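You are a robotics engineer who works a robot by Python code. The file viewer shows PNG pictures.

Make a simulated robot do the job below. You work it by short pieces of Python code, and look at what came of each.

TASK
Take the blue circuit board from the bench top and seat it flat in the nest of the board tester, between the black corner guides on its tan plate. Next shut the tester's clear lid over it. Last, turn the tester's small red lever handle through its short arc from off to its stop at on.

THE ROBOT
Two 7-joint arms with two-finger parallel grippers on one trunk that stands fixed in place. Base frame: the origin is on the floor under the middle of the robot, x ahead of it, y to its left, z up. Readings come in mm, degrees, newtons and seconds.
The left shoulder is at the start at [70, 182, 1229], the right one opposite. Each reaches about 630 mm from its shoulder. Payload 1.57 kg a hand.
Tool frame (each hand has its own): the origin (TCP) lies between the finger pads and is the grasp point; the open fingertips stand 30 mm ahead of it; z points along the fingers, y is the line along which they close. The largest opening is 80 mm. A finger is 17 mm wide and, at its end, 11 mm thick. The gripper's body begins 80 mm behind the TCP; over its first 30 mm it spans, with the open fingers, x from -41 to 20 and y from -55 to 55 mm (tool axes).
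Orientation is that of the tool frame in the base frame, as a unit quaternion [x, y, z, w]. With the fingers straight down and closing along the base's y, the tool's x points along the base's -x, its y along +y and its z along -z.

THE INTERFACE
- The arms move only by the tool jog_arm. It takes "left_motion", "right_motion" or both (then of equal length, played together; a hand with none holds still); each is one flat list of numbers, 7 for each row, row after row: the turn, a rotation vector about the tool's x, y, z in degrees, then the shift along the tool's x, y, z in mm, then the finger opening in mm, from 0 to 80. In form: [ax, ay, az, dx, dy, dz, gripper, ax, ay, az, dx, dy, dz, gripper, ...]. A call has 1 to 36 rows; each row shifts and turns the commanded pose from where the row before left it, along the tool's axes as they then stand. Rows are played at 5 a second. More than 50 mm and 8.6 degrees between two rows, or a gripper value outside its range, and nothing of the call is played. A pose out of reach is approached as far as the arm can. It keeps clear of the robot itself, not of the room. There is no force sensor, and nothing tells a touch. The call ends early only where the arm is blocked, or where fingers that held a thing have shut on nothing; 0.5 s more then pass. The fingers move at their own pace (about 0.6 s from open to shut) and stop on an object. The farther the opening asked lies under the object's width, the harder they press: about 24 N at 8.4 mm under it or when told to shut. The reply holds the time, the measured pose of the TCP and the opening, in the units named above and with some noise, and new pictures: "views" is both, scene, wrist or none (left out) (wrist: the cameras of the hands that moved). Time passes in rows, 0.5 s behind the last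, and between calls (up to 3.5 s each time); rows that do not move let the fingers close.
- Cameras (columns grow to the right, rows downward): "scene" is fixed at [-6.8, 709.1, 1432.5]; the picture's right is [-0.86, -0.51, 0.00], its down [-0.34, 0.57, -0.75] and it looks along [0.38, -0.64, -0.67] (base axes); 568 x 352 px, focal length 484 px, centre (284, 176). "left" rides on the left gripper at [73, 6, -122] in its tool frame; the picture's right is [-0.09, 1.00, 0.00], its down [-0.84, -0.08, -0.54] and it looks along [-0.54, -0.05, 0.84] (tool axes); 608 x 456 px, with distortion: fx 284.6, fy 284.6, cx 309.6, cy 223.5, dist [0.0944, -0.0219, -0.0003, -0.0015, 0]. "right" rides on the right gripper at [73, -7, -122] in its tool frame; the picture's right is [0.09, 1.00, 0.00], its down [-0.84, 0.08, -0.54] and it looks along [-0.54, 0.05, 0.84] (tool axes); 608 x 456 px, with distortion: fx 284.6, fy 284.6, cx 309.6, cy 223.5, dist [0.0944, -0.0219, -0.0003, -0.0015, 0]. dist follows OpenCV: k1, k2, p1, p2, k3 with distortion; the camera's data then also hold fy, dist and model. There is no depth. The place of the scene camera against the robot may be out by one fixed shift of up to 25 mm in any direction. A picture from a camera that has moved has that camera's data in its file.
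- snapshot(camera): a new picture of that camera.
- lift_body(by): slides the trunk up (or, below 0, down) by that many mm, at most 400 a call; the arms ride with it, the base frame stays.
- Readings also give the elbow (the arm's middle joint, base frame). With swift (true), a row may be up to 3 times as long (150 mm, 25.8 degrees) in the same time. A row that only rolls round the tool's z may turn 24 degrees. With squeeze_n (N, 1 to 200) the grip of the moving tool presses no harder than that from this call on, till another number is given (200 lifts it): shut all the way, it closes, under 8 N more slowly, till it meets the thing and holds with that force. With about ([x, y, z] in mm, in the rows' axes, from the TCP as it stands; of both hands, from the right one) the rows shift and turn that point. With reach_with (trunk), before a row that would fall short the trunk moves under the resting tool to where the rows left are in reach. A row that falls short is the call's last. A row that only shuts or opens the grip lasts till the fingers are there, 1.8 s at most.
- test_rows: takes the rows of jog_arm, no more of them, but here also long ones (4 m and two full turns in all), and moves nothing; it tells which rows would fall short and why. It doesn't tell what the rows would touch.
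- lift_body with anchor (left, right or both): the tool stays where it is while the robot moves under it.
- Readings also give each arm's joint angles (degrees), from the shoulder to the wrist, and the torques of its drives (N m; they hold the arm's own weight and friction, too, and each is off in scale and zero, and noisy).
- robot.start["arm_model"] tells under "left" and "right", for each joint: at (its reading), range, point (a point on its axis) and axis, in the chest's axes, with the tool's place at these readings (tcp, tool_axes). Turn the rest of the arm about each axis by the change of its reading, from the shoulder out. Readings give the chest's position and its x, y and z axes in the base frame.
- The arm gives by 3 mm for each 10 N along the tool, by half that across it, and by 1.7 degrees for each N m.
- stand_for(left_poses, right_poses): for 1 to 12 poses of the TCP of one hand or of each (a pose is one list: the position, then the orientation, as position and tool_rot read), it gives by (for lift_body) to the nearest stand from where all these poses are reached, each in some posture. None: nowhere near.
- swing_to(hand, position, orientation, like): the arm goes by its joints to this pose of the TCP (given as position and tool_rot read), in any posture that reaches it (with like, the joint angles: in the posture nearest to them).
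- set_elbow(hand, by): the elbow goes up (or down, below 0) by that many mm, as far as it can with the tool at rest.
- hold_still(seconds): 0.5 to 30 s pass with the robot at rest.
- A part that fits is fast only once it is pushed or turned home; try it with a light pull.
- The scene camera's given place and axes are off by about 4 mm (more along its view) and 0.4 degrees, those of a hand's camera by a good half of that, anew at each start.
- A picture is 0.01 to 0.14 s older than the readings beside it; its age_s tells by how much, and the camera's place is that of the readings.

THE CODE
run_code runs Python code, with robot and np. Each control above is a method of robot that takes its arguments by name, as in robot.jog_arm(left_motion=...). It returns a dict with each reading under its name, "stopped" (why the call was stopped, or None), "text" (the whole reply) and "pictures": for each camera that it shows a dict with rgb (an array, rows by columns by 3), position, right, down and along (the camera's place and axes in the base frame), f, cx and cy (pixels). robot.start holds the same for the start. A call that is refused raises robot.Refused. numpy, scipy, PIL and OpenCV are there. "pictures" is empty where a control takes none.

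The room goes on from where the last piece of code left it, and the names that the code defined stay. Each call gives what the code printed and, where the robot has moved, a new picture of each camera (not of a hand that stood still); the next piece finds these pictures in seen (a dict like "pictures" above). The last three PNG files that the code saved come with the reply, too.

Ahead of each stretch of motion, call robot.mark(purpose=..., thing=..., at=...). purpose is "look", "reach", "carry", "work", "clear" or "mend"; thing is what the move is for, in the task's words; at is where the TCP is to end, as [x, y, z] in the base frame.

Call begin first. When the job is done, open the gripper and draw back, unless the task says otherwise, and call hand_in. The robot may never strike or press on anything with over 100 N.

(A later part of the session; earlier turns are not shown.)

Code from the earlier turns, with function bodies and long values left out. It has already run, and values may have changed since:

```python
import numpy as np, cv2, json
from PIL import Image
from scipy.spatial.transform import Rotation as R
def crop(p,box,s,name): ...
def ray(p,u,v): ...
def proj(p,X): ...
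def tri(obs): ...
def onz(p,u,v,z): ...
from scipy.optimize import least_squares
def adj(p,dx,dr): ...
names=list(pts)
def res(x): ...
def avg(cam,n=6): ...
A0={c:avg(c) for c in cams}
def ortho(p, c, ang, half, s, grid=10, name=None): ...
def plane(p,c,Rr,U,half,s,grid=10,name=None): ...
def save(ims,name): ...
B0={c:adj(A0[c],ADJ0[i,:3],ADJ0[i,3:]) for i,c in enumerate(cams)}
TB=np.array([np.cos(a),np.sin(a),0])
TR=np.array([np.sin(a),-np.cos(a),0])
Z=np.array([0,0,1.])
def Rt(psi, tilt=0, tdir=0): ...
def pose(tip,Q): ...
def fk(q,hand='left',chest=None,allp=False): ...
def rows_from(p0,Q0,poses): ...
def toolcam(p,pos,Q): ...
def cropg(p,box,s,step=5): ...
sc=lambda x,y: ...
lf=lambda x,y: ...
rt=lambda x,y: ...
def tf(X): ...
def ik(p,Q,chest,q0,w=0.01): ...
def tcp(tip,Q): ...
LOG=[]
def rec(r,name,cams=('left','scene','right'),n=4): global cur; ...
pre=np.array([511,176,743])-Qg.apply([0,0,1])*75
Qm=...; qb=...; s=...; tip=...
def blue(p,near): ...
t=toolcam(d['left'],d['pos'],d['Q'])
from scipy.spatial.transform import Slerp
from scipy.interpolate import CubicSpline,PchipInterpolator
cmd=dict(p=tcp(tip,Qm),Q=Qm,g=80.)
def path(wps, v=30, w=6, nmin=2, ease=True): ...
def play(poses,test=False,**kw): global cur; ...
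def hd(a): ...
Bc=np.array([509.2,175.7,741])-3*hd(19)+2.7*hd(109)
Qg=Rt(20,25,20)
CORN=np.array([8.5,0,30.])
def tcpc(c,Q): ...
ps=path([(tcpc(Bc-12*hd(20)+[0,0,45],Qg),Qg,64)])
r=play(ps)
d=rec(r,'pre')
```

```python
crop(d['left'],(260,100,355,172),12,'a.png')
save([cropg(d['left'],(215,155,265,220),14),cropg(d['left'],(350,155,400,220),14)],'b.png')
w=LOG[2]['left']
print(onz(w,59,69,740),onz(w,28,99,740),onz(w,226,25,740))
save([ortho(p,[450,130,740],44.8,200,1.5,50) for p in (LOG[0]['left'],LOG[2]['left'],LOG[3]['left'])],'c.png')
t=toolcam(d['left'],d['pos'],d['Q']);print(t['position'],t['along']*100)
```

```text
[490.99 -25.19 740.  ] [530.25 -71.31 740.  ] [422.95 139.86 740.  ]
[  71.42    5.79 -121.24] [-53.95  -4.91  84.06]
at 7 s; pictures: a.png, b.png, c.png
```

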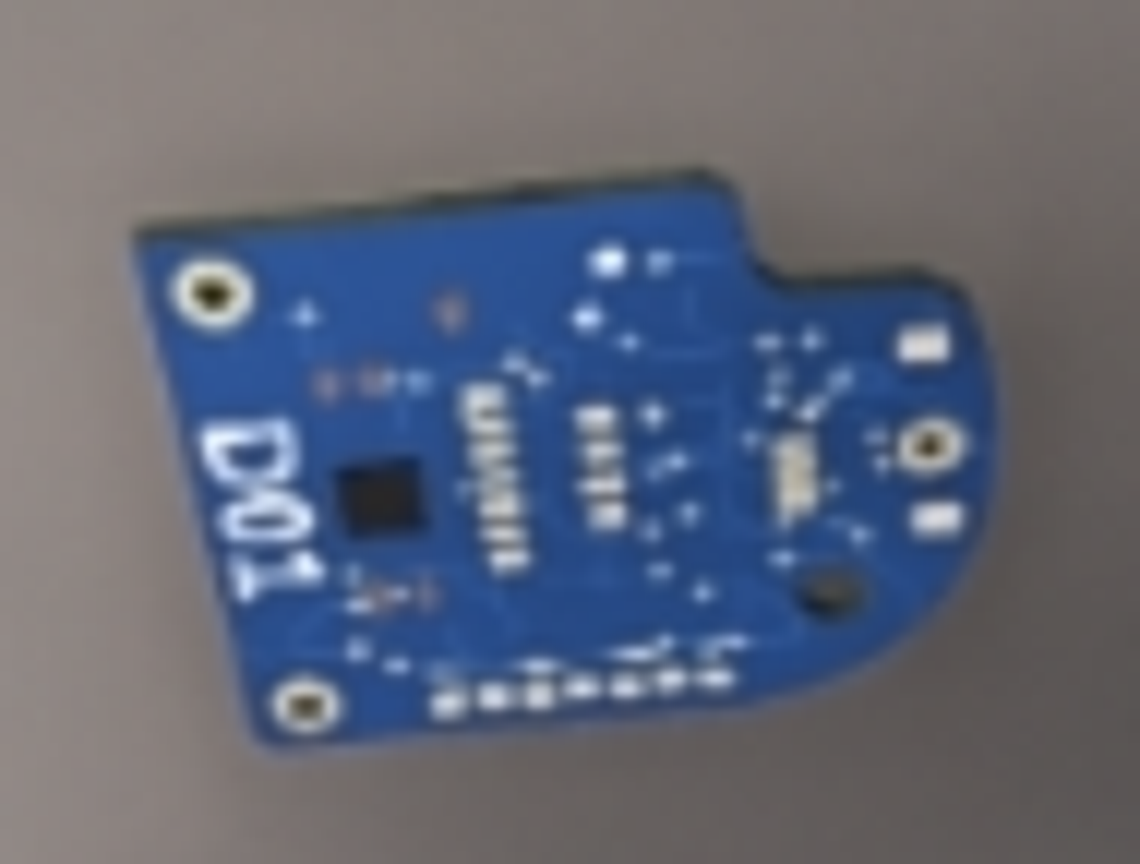

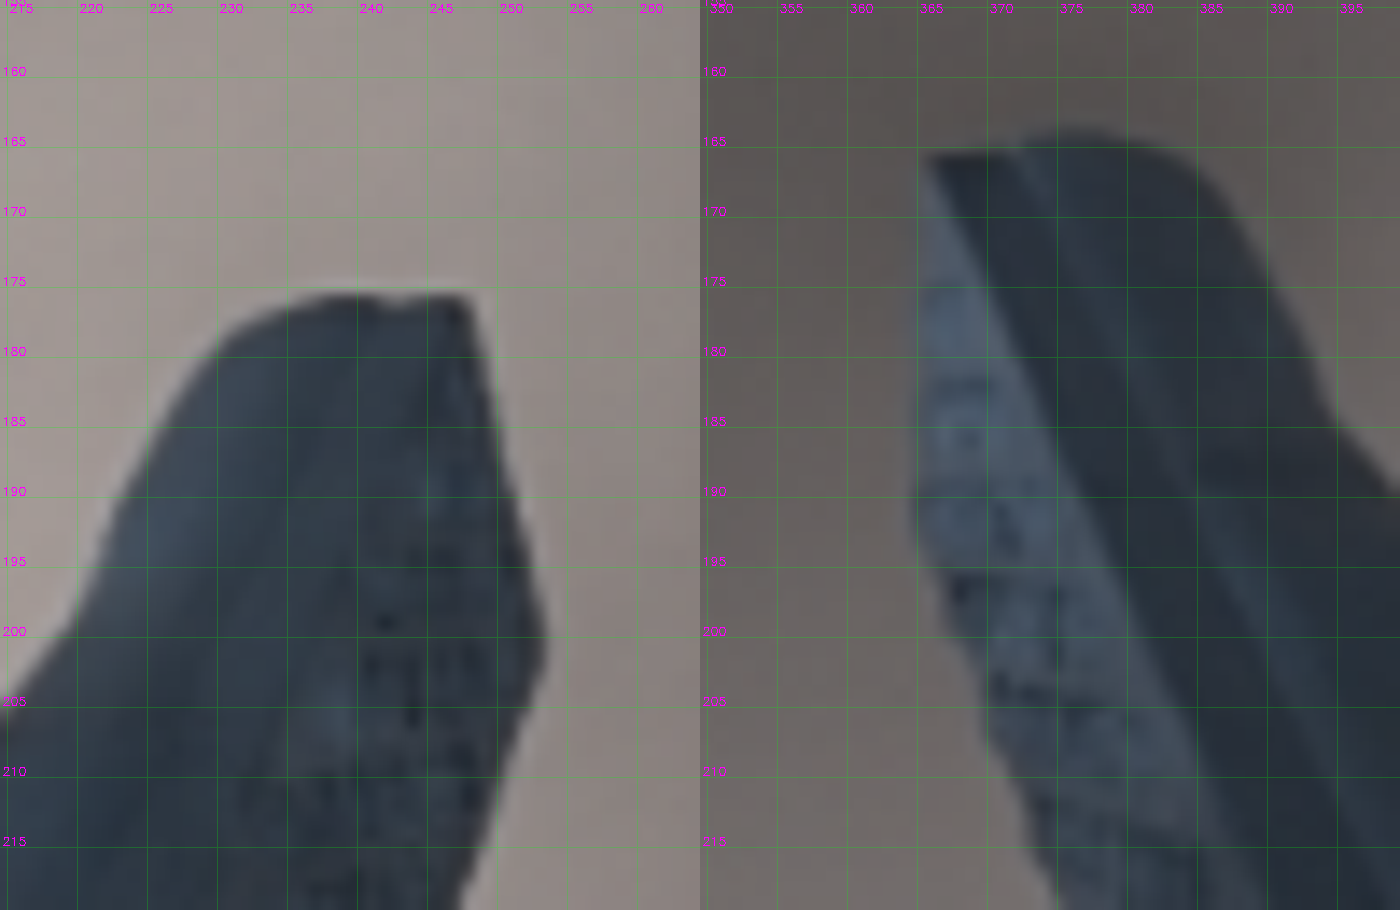

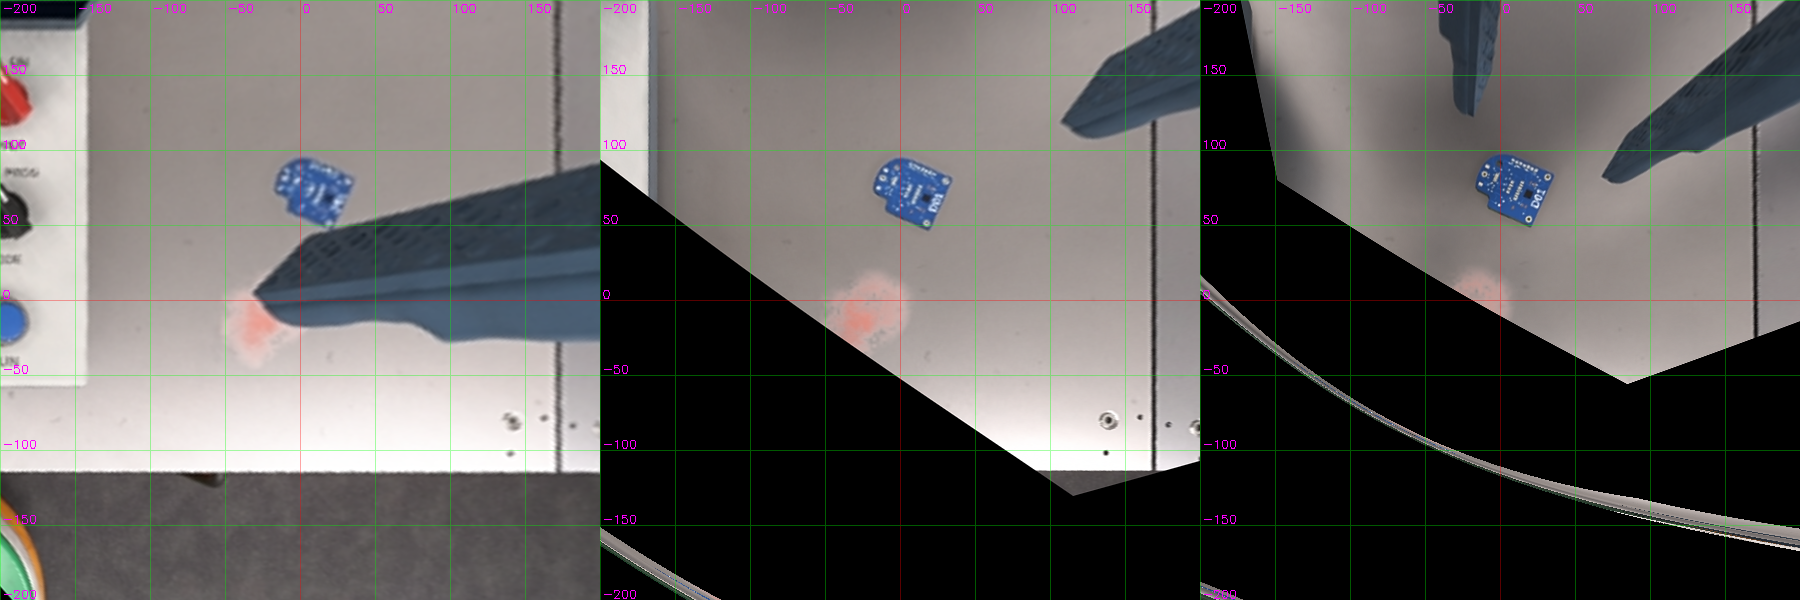

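```python
print(list(cur['pictures']),seen['left']['position'],d['left']['position'],robot.snapshot(camera='left')['pictures']['left']['position'])
def patch(p,X,half,s):
    im=plane(p,X,TR,TB,half,s,0).astype(np.float32).mean(2);return im
def match(pref,p,X,half=10,srch=9,s=4,Xs=None):
    Xs=X if Xs is None else Xs
    a=patch(pref,X,half,s);b=patch(p,Xs,half+srch,s)
    ra=np.linalg.norm(pref['position']-X)/pref['f'];rb=np.linalg.norm(p['position']-X)/p['f']
    sg=np.sqrt(abs(rb**2-ra**2))*.5*s+.01
    if rb>ra:a=cv2.GaussianBlur(a,(0,0),sg)
    else:b=cv2.GaussianBlur(b,(0,0),sg)
    m=cv2.matchTemplate(b,a,cv2.TM_CCOEFF_NORMED);_,sc_,_,(x,y)=cv2.minMaxLoc(m)
    if not(0<x<m.shape[1]-1 and 0<y<m.shape[0]-1):return None,0
    fx=(m[y,x-1]-m[y,x+1])/(2*(m[y,x-1]-2*m[y,x]+m[y,x+1]));fy=(m[y-1,x]-m[y+1,x])/(2*(m[y-1,x]-2*m[y,x]+m[y+1,x]))
    Y=Xs+((x+fx)/s-srch)*TR-((y+fy)/s-srch)*TB
    return proj(p,Y)[0],sc_
V={'L0':LOG[0]['left'],'L1':LOG[1]['left'],'L2':LOG[2]['left'],'L3':LOG[3]['left'],'R0':LOG[0]['right'],'R1':LOG[1]['right'],'S0':B0['scene']}
f3=lambda x,y:onz(V['L3'],260+x/12-.5,100+y/12-.5,742)
Tc=np.array([330,350,808.])
FE={'h1':('L3',f3(212,293),5),'h2':('L3',f3(306,705),5),'h3':('L3',f3(930,445),6),'bc':('L3',f3(560,470),20),
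 'bs1':('L2',onz(V['L2'],59,69,740),12),'bs2':('L2',onz(V['L2'],28,99,740),12),
 'run':('L1',onz(V['L1'],272,112,816),16),'offon':('L2',onz(V['L2'],498,66,808),9),'power':('L1',Tc+29*TR+17*TB,8),'mode':('L1',Tc+29*TR-49*TB,8),'runt':('L1',Tc+29*TR-108*TB,11),'lidt':('L1',Tc-68*TR-108*TB,11),
 'pad':('L1',onz(V['L1'],406,78,822),22)}
for k in'ACD':FE['s'+k]=('L1',s.x[18:].reshape(-1,3)[names.index('screw'+k)] if hasattr(s,'x') else None,6)
SCR={'A':[266.78,348.39,816.6],'B':[206.55,409.04,816.6],'C':[272.74,475.33,816.6],'D':[333.64,414.76,816.6]}
for k in'ABCD':FE['s'+k]=('L0' if k=='B' else 'L1',np.array(SCR[k]),6)
OBS=[];PX={}
def addobs(n,vs,thr=.72,VV=None):
    VV=VV or V
    ref,X,h=FE[n];out=[]
    for vn in vs:
        p=VV[vn];uv=proj(p,X)[0];H,W=p['rgb'].shape[:2]
        dd=X-p['position']
        if not(4<uv[0]<W-4 and 4<uv[1]<H-4) or dd@p['along']/np.linalg.norm(dd)<.55:continue
        if vn==ref:OBS.append((n,vn,uv));continue
        uv,c=match(VV[ref],p,X,h);out.append('%s %.2f'%(vn,c))
        if c>thr:OBS.append((n,vn,uv))
    print(n,out)
for n in FE:PX[n]=FE[n][1];addobs(n,V)
```

```text
[] [377.8 135.6 897.7] [377.8 135.6 897.7] [377.8 135.6 897.7]
h1 ['L0 0.66', 'L1 0.79', 'L2 0.91', 'R0 0.90', 'R1 0.88', 'S0 0.69']
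h2 ['L0 0.92', 'L1 0.94', 'L2 0.92', 'R0 0.92', 'R1 0.95', 'S0 0.93']
h3 ['L0 0.78', 'L1 0.82', 'L2 0.90', 'R0 0.78', 'R1 0.85', 'S0 0.74']
bc ['L0 0.82', 'L1 0.84', 'L2 0.88', 'R0 0.83', 'R1 0.82', 'S0 0.76']
bs1 ['L0 0.96', 'L1 0.94', 'R0 0.79', 'R1 0.75', 'S0 0.87']
bs2 ['L0 0.93', 'L1 0.95', 'R0 0.47', 'R1 0.72', 'S0 0.84']
run ['L0 0.98', 'R0 0.90', 'R1 0.84', 'S0 0.64']
offon ['L0 0.00', 'L1 0.00', 'R0 0.00', 'R1 0.00', 'S0 0.67']
power ['L0 0.94', 'L2 0.00', 'R0 0.96', 'R1 0.94', 'S0 0.89']
mode ['L0 0.96', 'R0 0.96', 'R1 0.96', 'S0 0.92']
runt ['L0 0.98', 'R0 0.97', 'R1 0.96', 'S0 0.72']
lidt ['L0 0.99', 'R0 0.00', 'R1 0.00', 'S0 0.00']
pad ['L0 0.98', 'R0 0.94', 'R1 0.65', 'S0 0.84']
sA ['L0 0.91', 'R0 0.92', 'R1 0.85', 'S0 0.82']
sC ['L0 0.96', 'R0 0.92', 'S0 0.77']
sD ['L0 0.97', 'R0 0.94', 'R1 0.89', 'S0 0.84']
sB ['R0 0.00', 'S0 0.76']
at 7 s; pictures: none, as the robot has not moved
```

```python
V['S0']=A0['scene']
def camR(p):
    M=np.array([p['right'],p['down'],p['along']]).T;U,_,Vt=np.linalg.svd(M);return U@Vt
def adjc(p,e,w=None):
    # e: camera-frame shift and rotation; w: world noise
    M=camR(p);q=dict(p);pos=np.array(p['position'])+M@e[:3];M=M@R.from_rotvec(np.radians(e[3:])).as_matrix()
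    if w is not None:pos=pos+w[:3];M=R.from_rotvec(np.radians(w[3:])).as_matrix()@M
    q['position']=pos;q['right'],q['down'],q['along']=M.T;return q
def meantc():
    ts=[toolcam(e['left'],e['pos'],e['Q']) for e in LOG];q=dict(ts[0])
    for k in('position','right','down','along'):q[k]=np.mean([t[k] for t in ts],0)
    return q
FOBS=[(79.9,[(235.2,177.0),(241.6,202.5),(378.3,164.6),(377.4,191.7)]),(65.1,[(248.3,175.6),(254.0,201.6),(365.4,165.6),(364.7,193.0)])]
def BA(verbose=True):
    global VA,TC,EL,FG,ES
    ns=[n for n in PX if sum(o[0]==n for o in OBS)>1];vs=[v for v in V if v[0]!='S'];tcm=meantc()
    ob=[o for o in OBS if o[0] in ns]
    def unpack(x):
        E=dict(L=x[0:6],R=x[6:12],S=x[12:18]);W=x[21:21+6*len(vs)].reshape(-1,6);X=x[21+6*len(vs):].reshape(-1,3)
        C={v:adjc(V[v],E[v[0]],W[vs.index(v)] if v in vs else None) for v in V}
        return E,W,X,C
    idx={v:[i for i,o in enumerate(ob) if o[1]==v] for v in V}
    def f(x):
        E,W,X,C=unpack(x);r=np.zeros((len(ob),2))
        for v,ii in idx.items():
            if ii:r[ii]=(proj(C[v],X[[ns.index(ob[i][0]) for i in ii]])-np.array([ob[i][2] for i in ii]))/.25
        r=r.ravel();r=np.sign(r)*np.sqrt(8*(np.sqrt(1+r*r/4)-1));o=[r]
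        t=adjc(tcm,E['L']);fg=x[18:21]
        for g,uv in FOBS:
            y=g/2+fg[0];w=8.5+fg[1];z=30+fg[2]
            o.append(((proj(t,[[w,-y,z],[-w,-y,z],[w,y,z],[-w,y,z]])-uv)/.4).ravel())
        o+= [fg/[1,.3,.4],E['L']/[1.5,1.5,2.5,.2,.2,.2],E['R']/[1.5,1.5,2.5,.2,.2,.2],E['S']/[14,14,14,.3,.3,.3],(W/[.5,.5,.5,.07,.07,.07]).ravel()]
        for grp in GR:
            z=np.array([X[ns.index(n)][2] for n in grp if n in ns]);o.append((z-z.mean())/.15)
        return np.concatenate(o)
    x0=np.r_[np.zeros(21+6*len(vs)),np.concatenate([PX[n] for n in ns])]
    s=least_squares(f,x0,method='lm',max_nfev=4000);E,W,X,C=unpack(s.x);sd=np.sqrt(np.diag(np.linalg.inv(s.jac.T@s.jac)))
    VA=C;EL=E['L'];ES=E['S'];TC=adjc(tcm,EL);FG=s.x[18:21]
    for n,x in zip(ns,X):PX[n]=x
    if verbose:
        print(E,FG,'\nsd',sd[:6]);print(dict(zip(vs,W.round(2).tolist())))
        for n,x,e in zip(ns,X,sd[21+6*len(vs):].reshape(-1,3)):
            print(n,x,e,' '.join('%s:%.1f'%(o[1],np.linalg.norm(proj(C[o[1]],x)[0]-o[2])) for o in ob if o[0]==n))
GR=[['h1','h2','h3','bc'],['sA','sB','sC','sD'],['power','mode','runt','lidt'],['bs1','bs2']]
OBS=[o for o in OBS if o[0]!='offon']
BA()
```

```text
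{'L': array([ 1.66,  1.55, -0.27, -0.17,  0.18, -0.07]), 'R': array([-0.77, -0.36,  5.76, -0.03, -0.16, -0.12]), 'S': array([ 3.96,  3.17,  7.2 , -0.54,  0.21, -0.19])} [ 0.83 -0.04  0.03] 
sd [0.36 0.44 1.21 0.11 0.11 0.09]
{'L0': [-0.11, 0.29, -0.2, 0.07, 0.04, -0.01], 'L1': [-0.62, -0.06, 0.0, -0.01, 0.04, -0.01], 'L2': [0.59, 0.16, 0.52, -0.0, -0.1, 0.02], 'L3': [0.04, -0.31, -0.1, -0.02, 0.0, -0.02], 'R0': [-0.05, 0.19, -0.56, -0.02, 0.01, 0.04], 'R1': [0.15, -0.26, 0.35, -0.0, -0.02, -0.04]}
h1 [502.42 156.25 741.56] [1.17 0.53 1.32] L1:0.2 L2:0.0 L3:0.1 R0:0.1 R1:0.1
h2 [531.36 167.1  741.57] [1.26 0.56 1.31] L0:0.0 L1:0.1 L2:0.1 L3:0.1 R0:0.2 R1:0.2 S0:0.1
h3 [502.86 198.28 741.56] [1.15 0.57 1.3 ] L0:0.0 L1:0.1 L2:0.0 L3:0.1 R0:4.1 R1:0.2 S0:0.3
bc [509.7  177.84 741.57] [1.18 0.55 1.31] L0:0.1 L1:0.1 L2:0.1 L3:0.1 R0:0.2 R1:0.1 S0:0.2
bs1 [496.27 -24.6  739.01] [1.47 0.9  1.81] L0:0.2 L1:0.2 L2:0.0 R0:0.1 R1:0.1 S0:0.3
bs2 [536.26 -71.25 739.01] [1.62 1.12 1.82] L0:0.1 L1:0.0 L2:0.1 S0:0.1
run [291.12 272.37 813.81] [0.87 0.52 1.34] L0:0.2 L1:0.1 R0:0.1 R1:0.2
power [363.63 343.49 810.52] [0.9  0.57 1.26] L0:0.1 L1:0.2 R0:0.1 R1:0.4 S0:0.2
mode [316.89 297.05 810.61] [0.87 0.52 1.26] L0:0.2 L1:0.1 R0:0.2 R1:0.2 S0:0.4
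runt [275.33 255.65 810.56] [0.87 0.52 1.26] L0:0.2 L1:0.1 R0:0.1 R1:0.1
lidt [206.7  324.64 810.56] [0.93 0.63 1.26] L0:8.2 L1:0.8
pad [271.14 413.62 819.91] [0.86 0.69 1.42] L0:0.3 L1:0.1 R0:0.1 S0:0.3
sA [268.71 350.69 815.38] [0.85 0.57 1.34] L0:0.3 L1:0.2 R0:0.2 R1:0.0 S0:0.6
sC [274.19 478.45 815.46] [0.87 0.85 1.35] L0:0.4 L1:0.2 R0:0.2 S0:0.1
sD [335.69 417.68 815.4 ] [0.88 0.7  1.34] L0:0.1 L1:0.1 R0:0.2 R1:0.3 S0:0.2
sB [209.13 412.51 815.53] [0.94 0.73 1.35] L0:0.7 S0:3.7
at 7 s; pictures: none, as the robot has not moved
```

```python
OBS=[o for o in OBS if (o[0],o[1]) not in(('h3','R0'),('lidt','L0'),('sB','S0'))]
BA(False);print(PX['bc'],EL,FG)
dv=PX['h2']-PX['h1'];print(np.degrees(np.arctan2(dv[1],dv[0])),np.linalg.norm(dv))
Bc=np.array([510,180,PX['bc'][2]])
_=ortho(VA['L3'],Bc,110.5,30,18,5,'a.png')
```

```text
[509.36 177.8  741.75] [ 1.67  1.68 -0.46 -0.14  0.17 -0.07] [ 0.88 -0.04  0.03]
20.58232331066103 30.856850094176934
at 7 s; pictures: a.png
```

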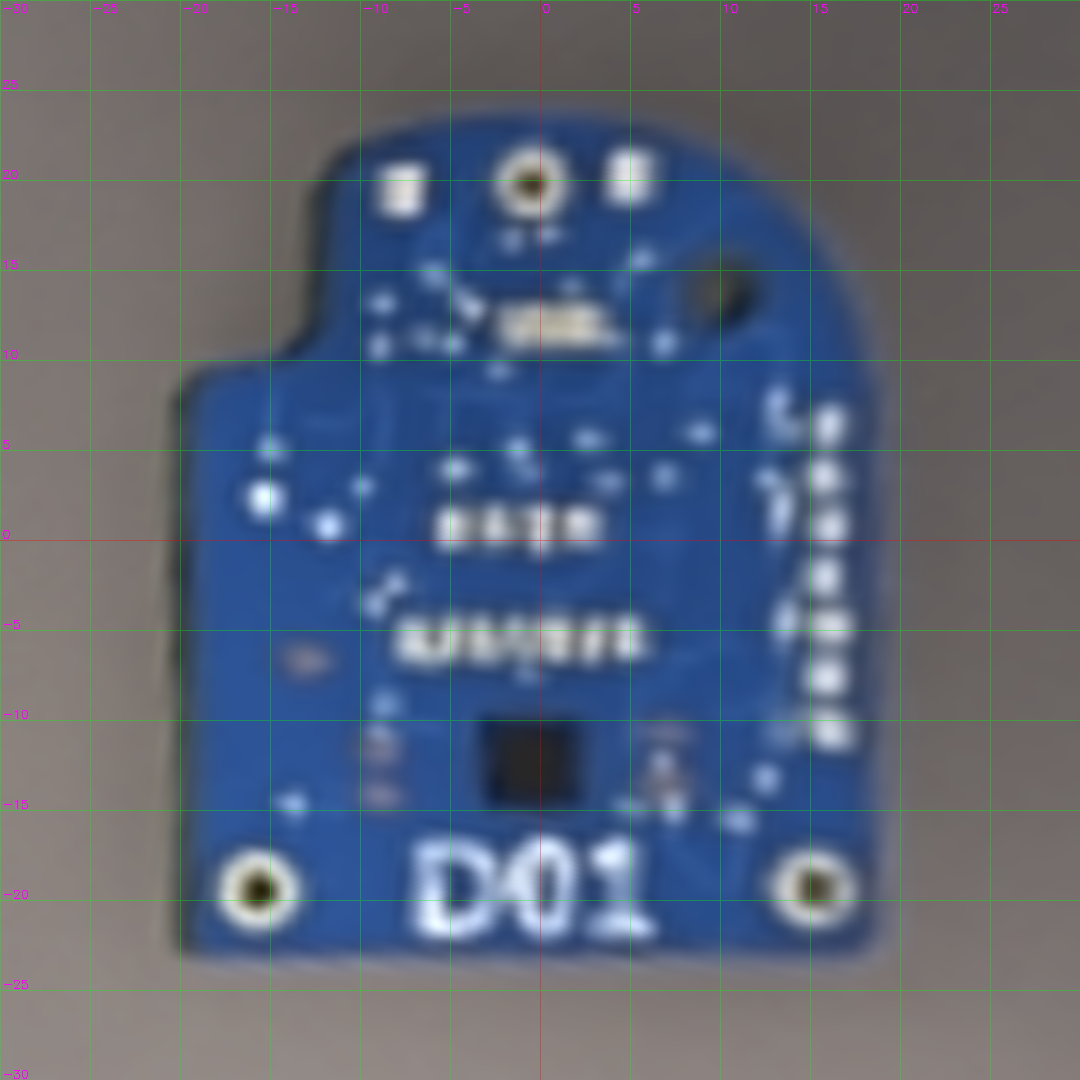

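```python
Bc=np.array([510,180,PX['bc'][2]])-.2*hd(20.5)+.3*hd(110.5)
def toolfrom(p):
    M=camR(p)@camR(TC).T;return np.array(p['position'])-M@TC['position'],R.from_matrix(M)
tp,tq=toolfrom(VA['L3']);print(tp-cmd['p'],np.degrees((tq*cmd['Q'].inv()).as_rotvec()), tp+tq.apply(CORN)-(cmd['p']+cmd['Q'].apply(CORN)))
Qg=Rt(20.7,25,20.7)
off=np.array([-1.5,-1.2,0.5])
G=Bc-2.5*hd(20.8);G[2]=740.1
ps=path([(tcpc(G+[0,0,3.5]-off,Qg),Qg,58)],v=12)
r=play(ps);d=rec(r,'near',('left','scene'))
V['L4']=d['left'];VA['L4']=adjc(V['L4'],EL)
for n in('h1','h2','h3','bc'):
    FE[n]=(FE[n][0],onz(VA['L3'],*[o[2] for o in OBS if o[:2]==(n,'L3')][0],PX[n][2]),FE[n][2]);addobs(n,['L4'],VV=VA)
BA()
tp,tq=toolfrom(VA['L4']);print('corner',tp+tq.apply(CORN),'G',G,np.degrees((tq*cmd['Q'].inv()).as_rotvec()))
Image.fromarray(cropg(d['left'],(230,120,390,220),9,10)).save('a.png')
```

```text
[ 0.03 -1.04  0.88] [-0.06  0.31  0.19] [-0.14 -1.06  0.85]
stopped None t 8.7 pos [504.2, 176.9, 774.4] err [-0.02 -1.86  0.52] rot err [ 0.14  0.14 -0.13] grip 59.4
 q [55.3, 21.4, -70.1, 59.5, 36.5, -66.0, 63.1] tau [4.79, 0.52, 3.02, 1.27, -0.23, 0.15, 0.06] chest [2.7, 0.8, 1129.3] elbow [249.0, 242.8, 1014.0]
h1 ['L4 0.96']
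h2 ['L4 0.90']
h3 ['L4 0.97']
bc ['L4 0.92']
{'L': array([ 1.25,  1.84, -0.62, -0.12,  0.23, -0.04]), 'R': array([-0.75, -0.12,  5.86,  0.03, -0.15, -0.11]), 'S': array([ 1.77,  4.84, 10.38, -0.45,  0.32, -0.28])} [ 0.86 -0.04  0.04] 
sd [0.33 0.43 1.2  0.1  0.1  0.09]
{'L0': [-0.18, 0.29, 0.01, 0.07, 0.04, -0.02], 'L1': [-0.53, -0.06, -0.24, -0.02, 0.04, -0.0], 'L2': [0.56, 0.31, 0.46, 0.02, -0.09, 0.03], 'L3': [-0.14, 0.05, -0.17, 0.0, 0.01, -0.0], 'R0': [-0.01, 0.17, -0.53, -0.02, 0.03, 0.03], 'R1': [0.14, -0.24, 0.33, 0.0, -0.03, -0.03], 'L4': [0.16, -0.51, 0.16, -0.02, -0.01, -0.02]}
h1 [501.96 156.43 741.75] [1.09 0.44 1.14] L1:0.2 L2:0.0 L3:0.1 R0:0.2 R1:0.1 L4:0.1
h2 [530.84 167.33 741.77] [1.17 0.47 1.13] L0:0.1 L1:0.1 L2:0.1 L3:0.0 R0:0.2 R1:0.1 S0:0.0 L4:0.1
h3 [502.5  198.52 741.77] [1.07 0.5  1.12] L0:0.0 L1:0.1 L2:0.1 L3:0.1 R1:0.1 S0:0.2 L4:0.1
bc [509.23 178.04 741.77] [1.1  0.46 1.13] L0:0.1 L1:0.1 L2:0.1 L3:0.0 R0:0.2 R1:0.1 S0:0.2 L4:0.0
bs1 [495.99 -24.41 738.91] [1.4  0.81 1.67] L0:0.1 L1:0.2 L2:0.0 R0:0.1 R1:0.1 S0:0.2
bs2 [535.96 -70.98 738.92] [1.55 1.02 1.69] L0:0.1 L1:0.0 L2:0.1 S0:0.1
run [290.85 272.36 814.14] [0.85 0.48 1.26] L0:0.2 L1:0.1 R0:0.2 R1:0.1
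power [363.38 343.51 810.72] [0.87 0.52 1.17] L0:0.1 L1:0.1 R0:0.1 R1:0.4 S0:0.2
mode [316.67 297.1  810.83] [0.85 0.48 1.17] L0:0.1 L1:0.0 R0:0.1 R1:0.2 S0:0.2
runt [275.09 255.66 810.78] [0.86 0.49 1.17] L0:0.1 L1:0.0 R0:0.1 R1:0.1
pad [270.92 413.58 820.33] [0.84 0.63 1.34] L0:0.1 L1:0.1 R0:0.1 S0:0.1
sA [268.53 350.75 815.55] [0.84 0.53 1.25] L0:0.1 L1:0.2 R0:0.1 R1:0.0 S0:0.4
sC [273.95 478.43 815.68] [0.86 0.78 1.26] L0:0.1 L1:0.2 R0:0.2 S0:0.3
sD [335.45 417.68 815.58] [0.86 0.64 1.25] L0:0.1 L1:0.1 R0:0.2 R1:0.2 S0:0.1
corner [509.24 179.2  742.88] G [507.37 179.32 740.1 ] [ 0.13  0.07 -0.12]
at 9 s; pictures: scene, left, a.png
```

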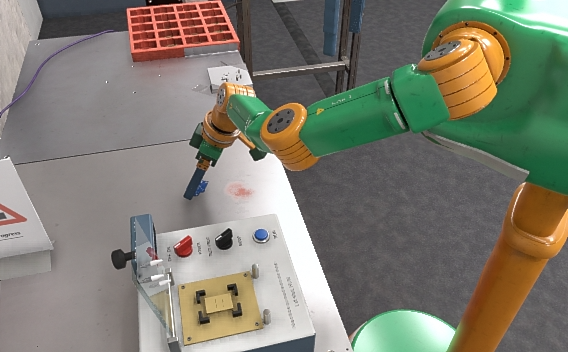

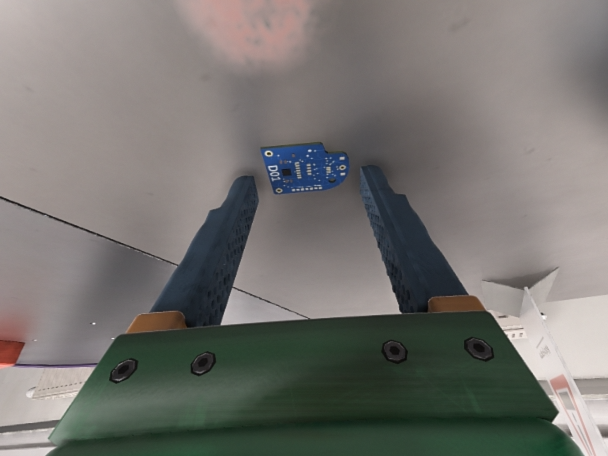

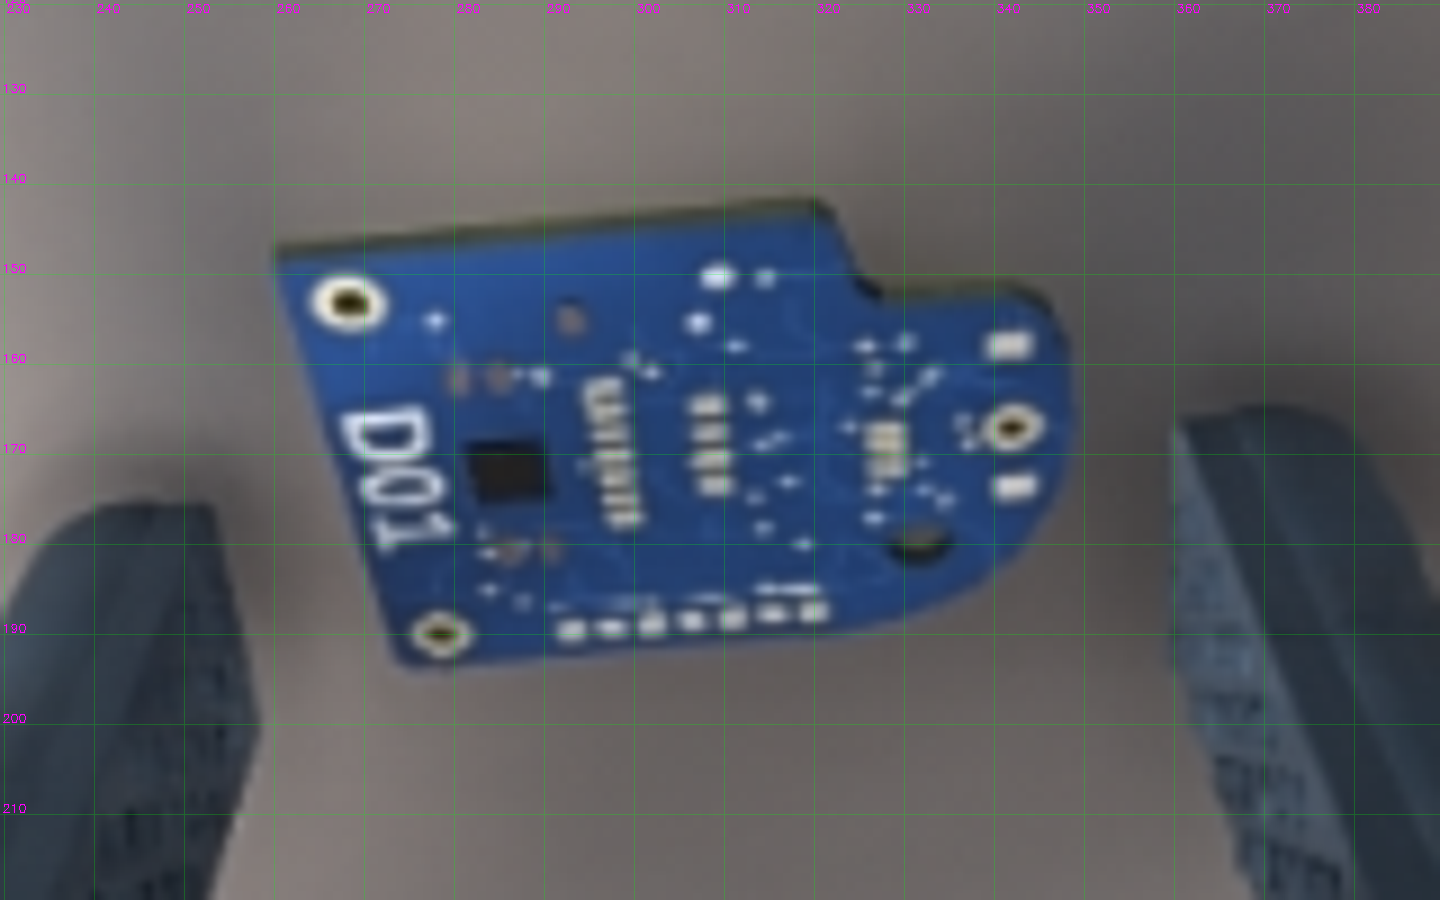

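```python
Bc=Bc+np.array([-.13,.24,0.02]);BX=hd(20.8);BY=hd(110.8)
# board texture model for pose fitting
gx,gy=np.meshgrid(np.arange(-18.4,18.5,.4),np.arange(-22.8,22.9,.4))
ins=((gy<4.4)|(np.hypot(gx,gy-4.4)<18.2))&~((gx<-11)&(gy>8.6))
BP=np.stack([gx[ins],gy[ins],0*gx[ins]],1)
from scipy.ndimage import map_coordinates,gaussian_filter
def samp(g,uv):return map_coordinates(g,[uv[:,1],uv[:,0]],order=1,mode='nearest')
REFP=dict(VA['L4']);REFUV=proj(REFP,Bc+BP[:,:1]*BX+BP[:,1:2]*BY)
def boardpose(p,c0,Q0,mask=None,sig=(3,1.5,.7),flat=False):
    x=np.zeros(6);m=np.ones(len(BP),bool) if mask is None else mask
    for sg in sig:
        a=samp(gaussian_filter(REFP['rgb'][...,0].astype(float),sg),REFUV[m]);a=(a-a.mean())/a.std()
        g=gaussian_filter(p['rgb'][...,0].astype(float),sg)
        def f(x):
            Q=R.from_rotvec(np.radians(x[3:]))*Q0
            b=samp(g,proj(p,c0+x[:3]+Q.apply(BP[m])));b=(b-b.mean())/b.std()
            return np.r_[a-b,x[3:5]*(100 if flat else .05)]
        s=least_squares(lambda y:f(y-10),x+10,diff_step=3e-3);x=s.x-10
    return c0+x[:3],R.from_rotvec(np.radians(x[3:]))*Q0,np.std(s.fun)
QB=R.from_euler('z',20.8,degrees=True)
def rel(p):
    pa=adjc(p,EL);c,Q,e=boardpose(pa,Bc,QB,flat=True);tp,tq=toolfrom(pa)
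    print('corner in board frame',Q.inv().apply(tp+tq.apply(CORN)-c),'abs',tp+tq.apply(CORN),'board',c,Q.as_euler('zyx',degrees=True),round(e,2))
rel(V['L4'])
robot.mark(purpose='reach',thing='blue circuit board',at=[float(x) for x in cmd['p']-1.7*BX+BY-3.7*Z])
r=play(path([(cmd['p']-1.7*BX+1.0*BY-3.7*Z,Qg,54)],nmin=3),squeeze_n=6);d=rec(r,'touch',('left',))
rel(d['left'])
Image.fromarray(cropg(d['left'],(230,120,390,220),9,10)).save('a.png')
```

```text
corner in board frame [-0.76 -1.05  1.1 ] abs [509.04 179.79 742.71] board [509.38 181.04 741.61] [20.8  0.   0. ] 0.0
stopped None t 9.8 pos [501.9, 177.1, 771.5] err [-0.37 -2.    1.32] rot err [-0.08  0.1  -0.18] grip 53.1
 q [54.8, 21.7, -70.1, 59.5, 36.5, -65.4, 63.1] tau [3.73, -0.08, 2.19, 1.21, 0.06, -0.08, -0.04] chest [2.5, 1.8, 1128.9] elbow [249.4, 244.5, 1016.3]
corner in board frame [-1.95  0.57 -1.81] abs [507.64 179.95 740.25] board [509.66 180.11 742.06] [20.97  0.    0.  ] 0.23
at 10 s; pictures: scene, left, a.png
```

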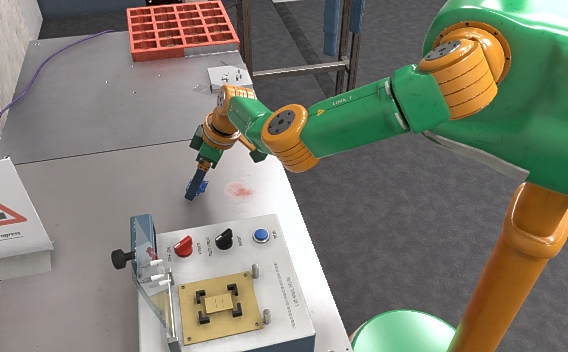

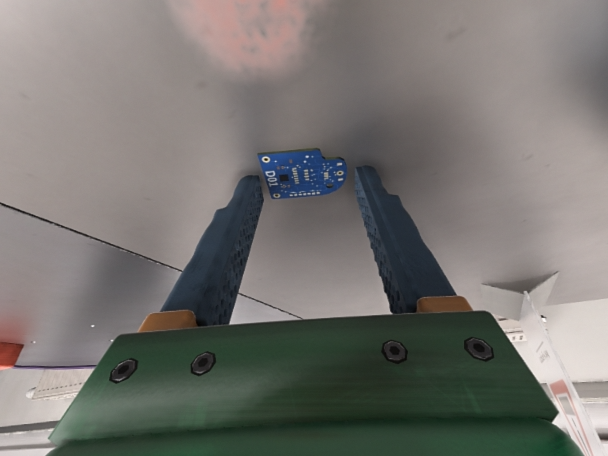

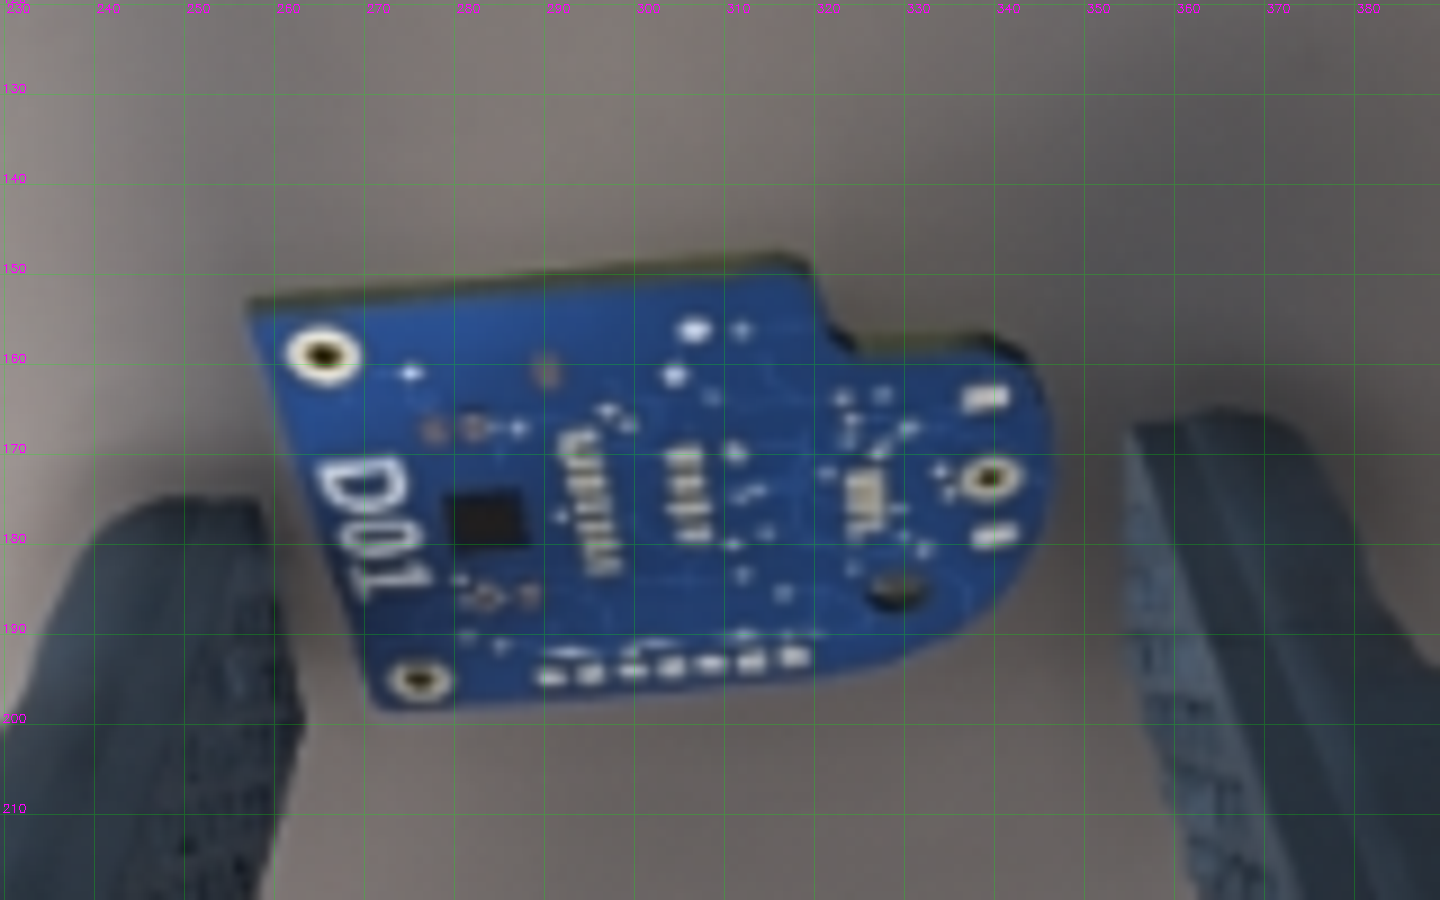

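```python
p1=cmd['p']-.6*Z-.3*BX-.3*BY
r=play([(p1,Qg,54),(p1,Qg,0),(p1,Qg,0)],squeeze_n=7);d=rec(r,'grip',('left',))
rel(d['left'])
Image.fromarray(cropg(d['left'],(230,120,390,220),9,10)).save('a.png')
```

```text
stopped None t 13.7 pos [499.9, 177.8, 770.7] err [-2.2  -0.91  1.12] rot err [-0.   -0.13  0.18] grip 0.1
 q [54.6, 21.7, -70.0, 59.8, 36.1, -65.5, 63.7] tau [3.44, 0.45, 2.32, 0.78, 0.02, 0.18, 0.0] chest [2.4, 0.7, 1129.8] elbow [247.9, 241.2, 1015.6]
corner in board frame [-144.74    5.14  116.52] abs [505.42 179.51 738.35] board [642.63 225.89 621.83] [20.71 -0.    0.  ] 1.19
at 14 s; pictures: scene, left, a.png
```

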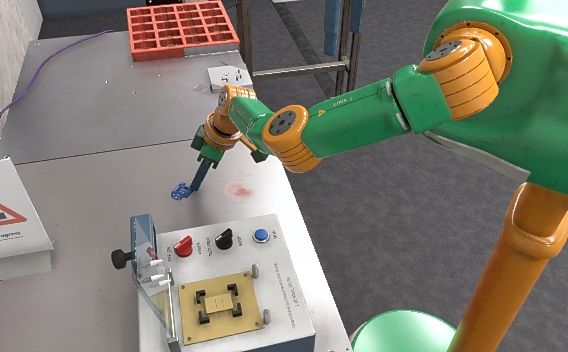

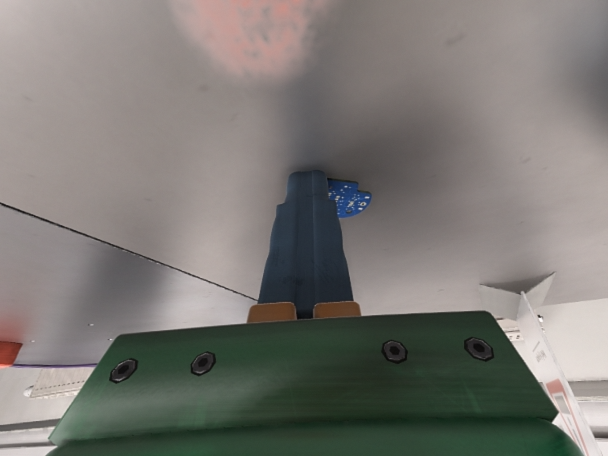

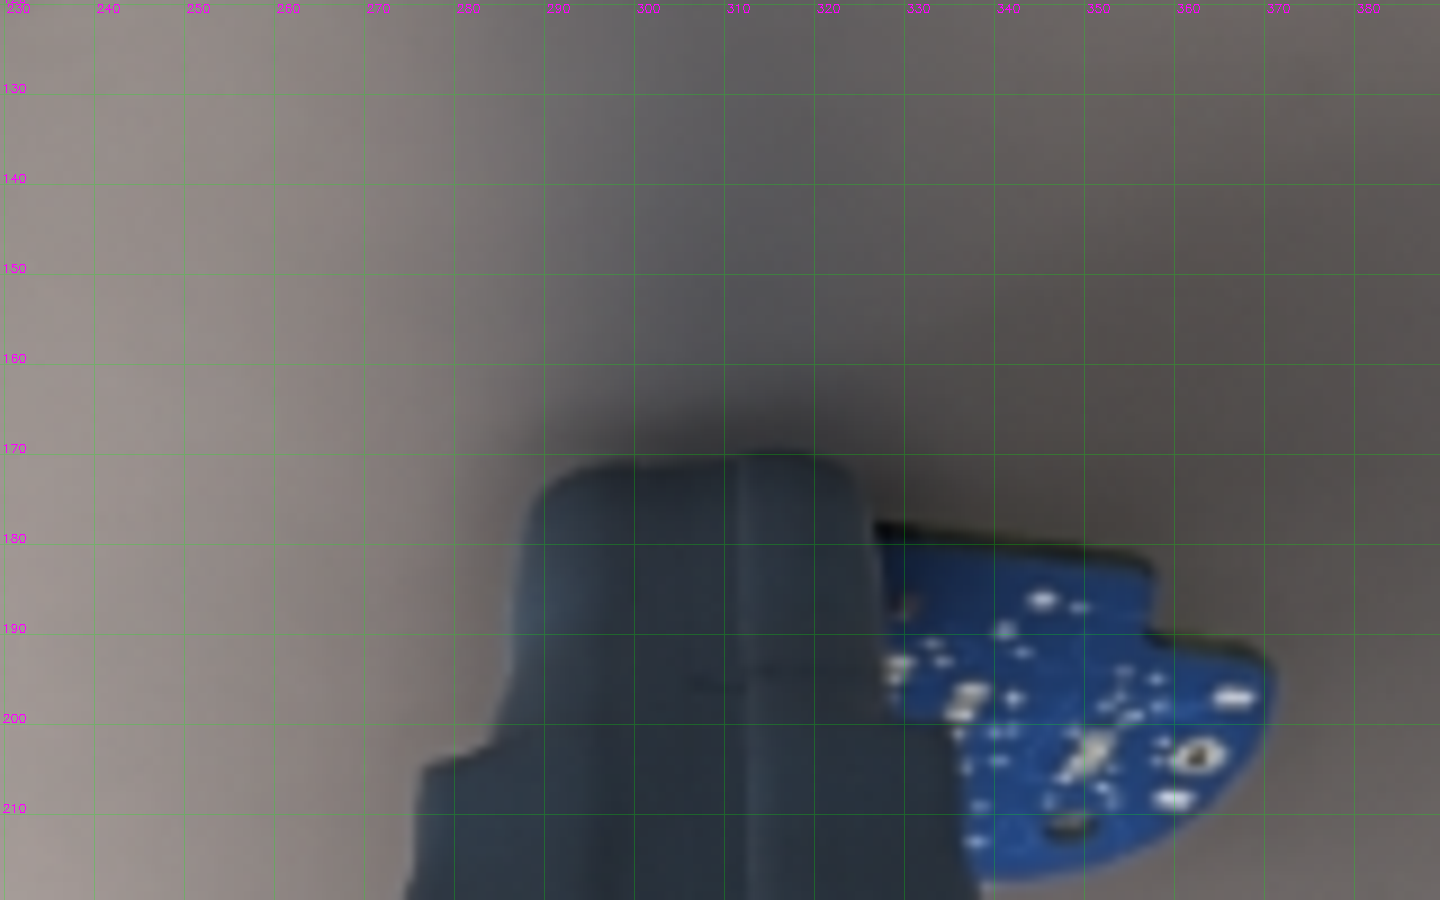

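```python
pa=adjc(d['left'],EL);sa=adjc(avg('scene'),ES)
save([ortho(pa,[530,200,741.7],100,40,9),ortho(sa,[530,200,741.7],100,40,9)],'a.png')
h3=onz(pa,362.5,203.5,741.7);pd_=onz(pa,345.4,186,741.7);print(h3,pd_)
# how far did the camera move against the bench between the last two pictures
a=LOG[-2]['left']['rgb'].mean(2).astype(np.float32);b=LOG[-1]['left']['rgb'].mean(2).astype(np.float32)
for box in((170,0,340,100),(420,20,490,60),(460,265,570,310),(0,190,120,260)):
    x0,y0,x1,y1=box
    wm=np.eye(2,3,dtype=np.float32);print(box,cv2.findTransformECC(a[y0:y1,x0:x1],b[y0:y1,x0:x1],wm,cv2.MOTION_TRANSLATION)[1][:,2])
print(cur['text'])
```

```text
[522.82 222.46 741.7 ] [508.87 204.69 741.7 ]
(170, 0, 340, 100) [2.9  5.48]
(420, 20, 490, 60) [-21.28  27.71]
(460, 265, 570, 310) [-2.76  0.37]
(0, 190, 120, 260) [-0.13 -0.05]
time_s: 13.7
left_position: [499.9, 177.8, 770.7]
left_tool_rot: [-0.177, 0.96, 0.039, 0.214]
left_gripper_width: 0.1
left_joint angles: [54.6, 21.7, -70.0, 59.8, 36.1, -65.5, 63.7]
left_joint torques: [3.44, 0.45, 2.32, 0.78, 0.02, 0.18, 0.0]
left_elbow: [247.9, 241.2, 1015.6]
right_position: [273.9, 52.5, 1098.3]
right_tool_rot: [0.0, 1.0, -0.001, -0.001]
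right_gripper_width: 80.0
right_joint angles: [121.3, -5.3, -77.0, 76.9, -60.8, 104.9, -90.3]
right_joint torques: [3.77, 2.57, 4.09, -1.07, 0.01, -0.05, -0.13]
right_elbow: [251.5, -138.1, 1247.8]
left joints allow a turn about the tool's z of: [250.0, -150.0]
trunk travel left (down, up): [-767.0, 173.0]
chest position: [2.4, 0.7, 1129.8]
chest axes: [[1.0, 0.0, -0.0016], [0.0, 1.0, -0.0008], [0.0016, 0.0008, 1.0]]
at 14 s; pictures: a.png
```

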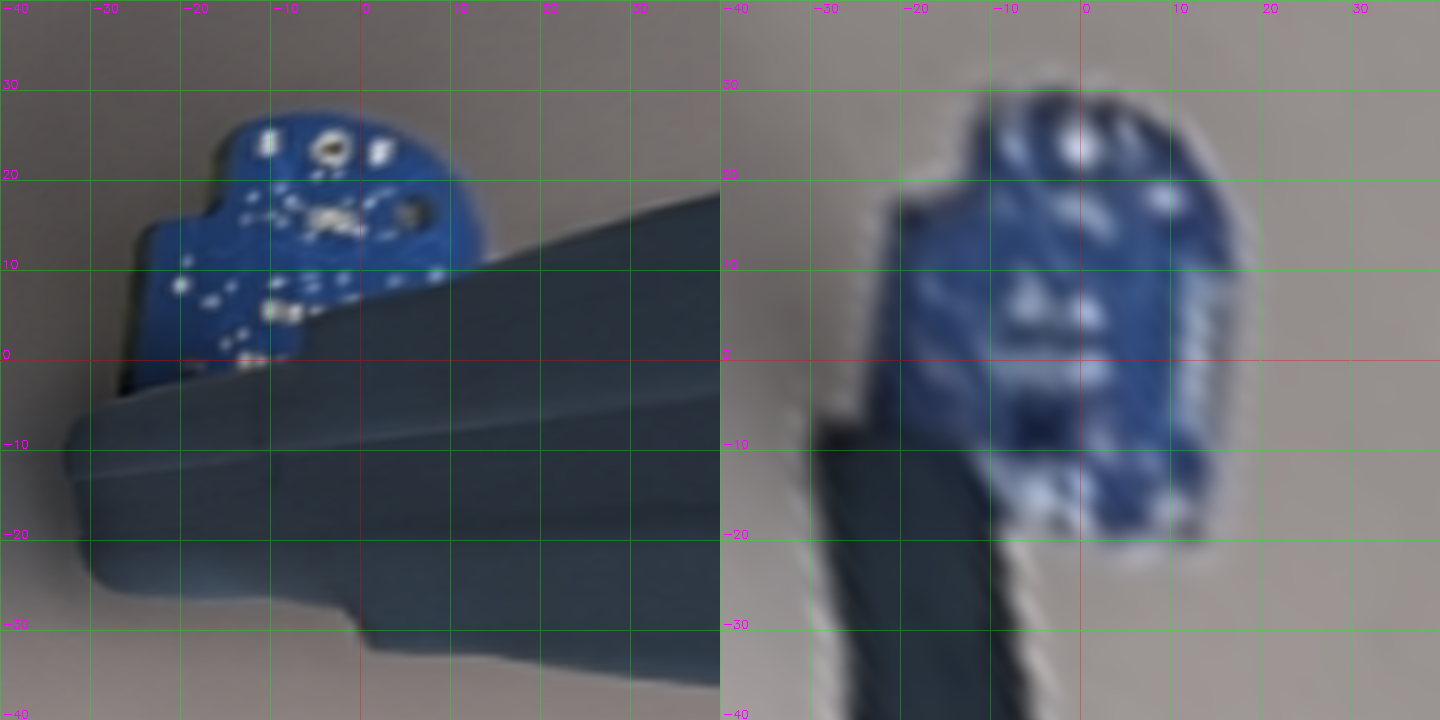

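```python
B1=np.array([525.8,203.6,741.7])
c0=cmd['p']+cmd['Q'].apply(CORN);print(c0)
Qh=Rt(5,32,5)
hook=B1+26*hd(2)-3*hd(92)+[.5,1.3,0];hook[2]=739.3
robot.mark(purpose='mend',thing='blue circuit board',at=[float(x) for x in tcpc(hook,Qh)])
Qa=Rt(18,26,18);Qb=Rt(6,32,6)
ps=path([(tcpc(c0+[1,0,11],Qa),Qa,0),(tcpc(hook+[-2,0,12],Qb),Qb,0),(tcpc(hook,Qh),Qh,0)],v=10)
print(len(ps),play(ps,True))
r=play(ps);d=rec(r,'hook',('left','scene'))
pa=adjc(d['left'],EL)
c,Q,e=boardpose(pa,B1,R.from_euler('z',2,degrees=True),flat=True);tp,tq=toolfrom(pa)
print(c,Q.as_euler('zyx',degrees=True),e,Q.inv().apply(tp+tq.apply(CORN)-c))
```

```text
[506.75 180.47 738.8 ]
8 every row is in reach
stopped None t 15.7 pos [543.7, 201.6, 768.0] err [-0.03 -0.45 -1.25] rot err [ 0.04 -0.19 -0.1 ] grip 0.1
 q [56.6, 22.5, -71.8, 46.5, 43.7, -44.9, 39.1] tau [3.31, 0.78, 1.74, 0.87, 0.02, -0.14, 0.05] chest [2.3, 0.7, 1130.1] elbow [247.2, 243.8, 1019.3]
[526.24 205.44 741.13] [2.8 0.  0. ] 0.3046314799105163 [26.59 -4.31 -1.61]
at 16 s; pictures: scene, left
```

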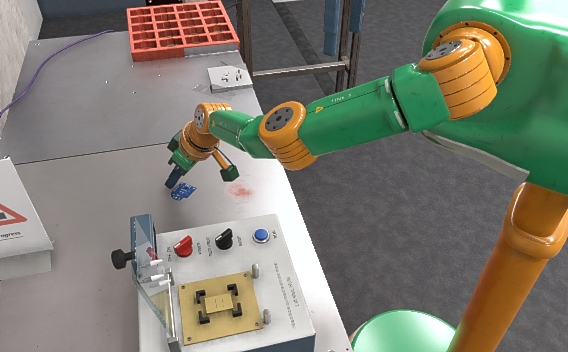

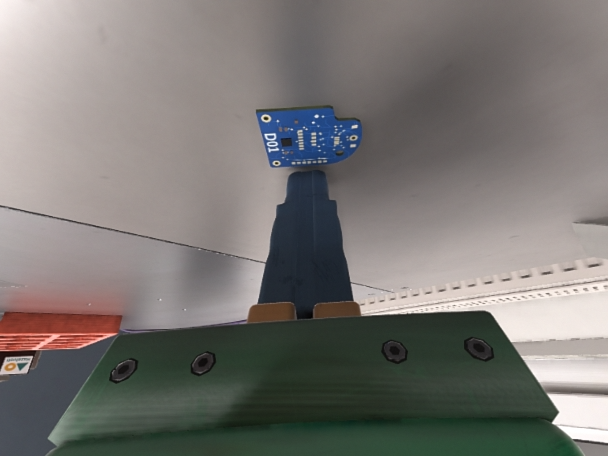

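```python
end=hook-92*hd(6);end[2]=738.9
ps=[]
n=14
for i in range(1,n+1):
    u=i/n;u=.3*u+.7*(3*u*u-2*u**3)
    Q=Rt(5+2*u,32-24*u,5+2*u);c=hook+(end-hook)*u;c[2]=738.9
    ps.append((tcpc(c,Q),Q,0))
robot.mark(purpose='mend',thing='blue circuit board',at=[float(x) for x in ps[-1][0]])
print(play(ps,True))
r=play(ps);d=rec(r,'drag',('left','scene'))
pa=adjc(d['left'],EL)
c,Q,e=boardpose(pa,end-19*hd(7)+3*hd(97)+[0,0,2.8],R.from_euler('z',7,degrees=True),flat=True);tp,tq=toolfrom(pa)
print(c,Q.as_euler('zyx',degrees=True),e,Q.inv().apply(tp+tq.apply(CORN)-c))
Image.fromarray(cropg(d['left'],(230,90,390,200),9,10)).save('a.png')
```

```text
every row is in reach
stopped None t 19.0 pos [463.9, 194.3, 770.8] err [-1.2   0.59  1.01] rot err [-0.14  0.18 -0.23] grip 0.1
 q [58.3, 25.9, -68.7, 55.0, 58.8, -72.2, 34.3] tau [4.63, -0.11, 2.58, 0.72, 0.05, 0.02, 0.01] chest [2.2, 1.0, 1130.0] elbow [249.5, 258.2, 1029.3]
[439.74 199.31 740.54] [1.69 0.   0.  ] 0.37901179846818733 [19.99 -5.86 -1.7 ]
at 19 s; pictures: scene, left, a.png
```

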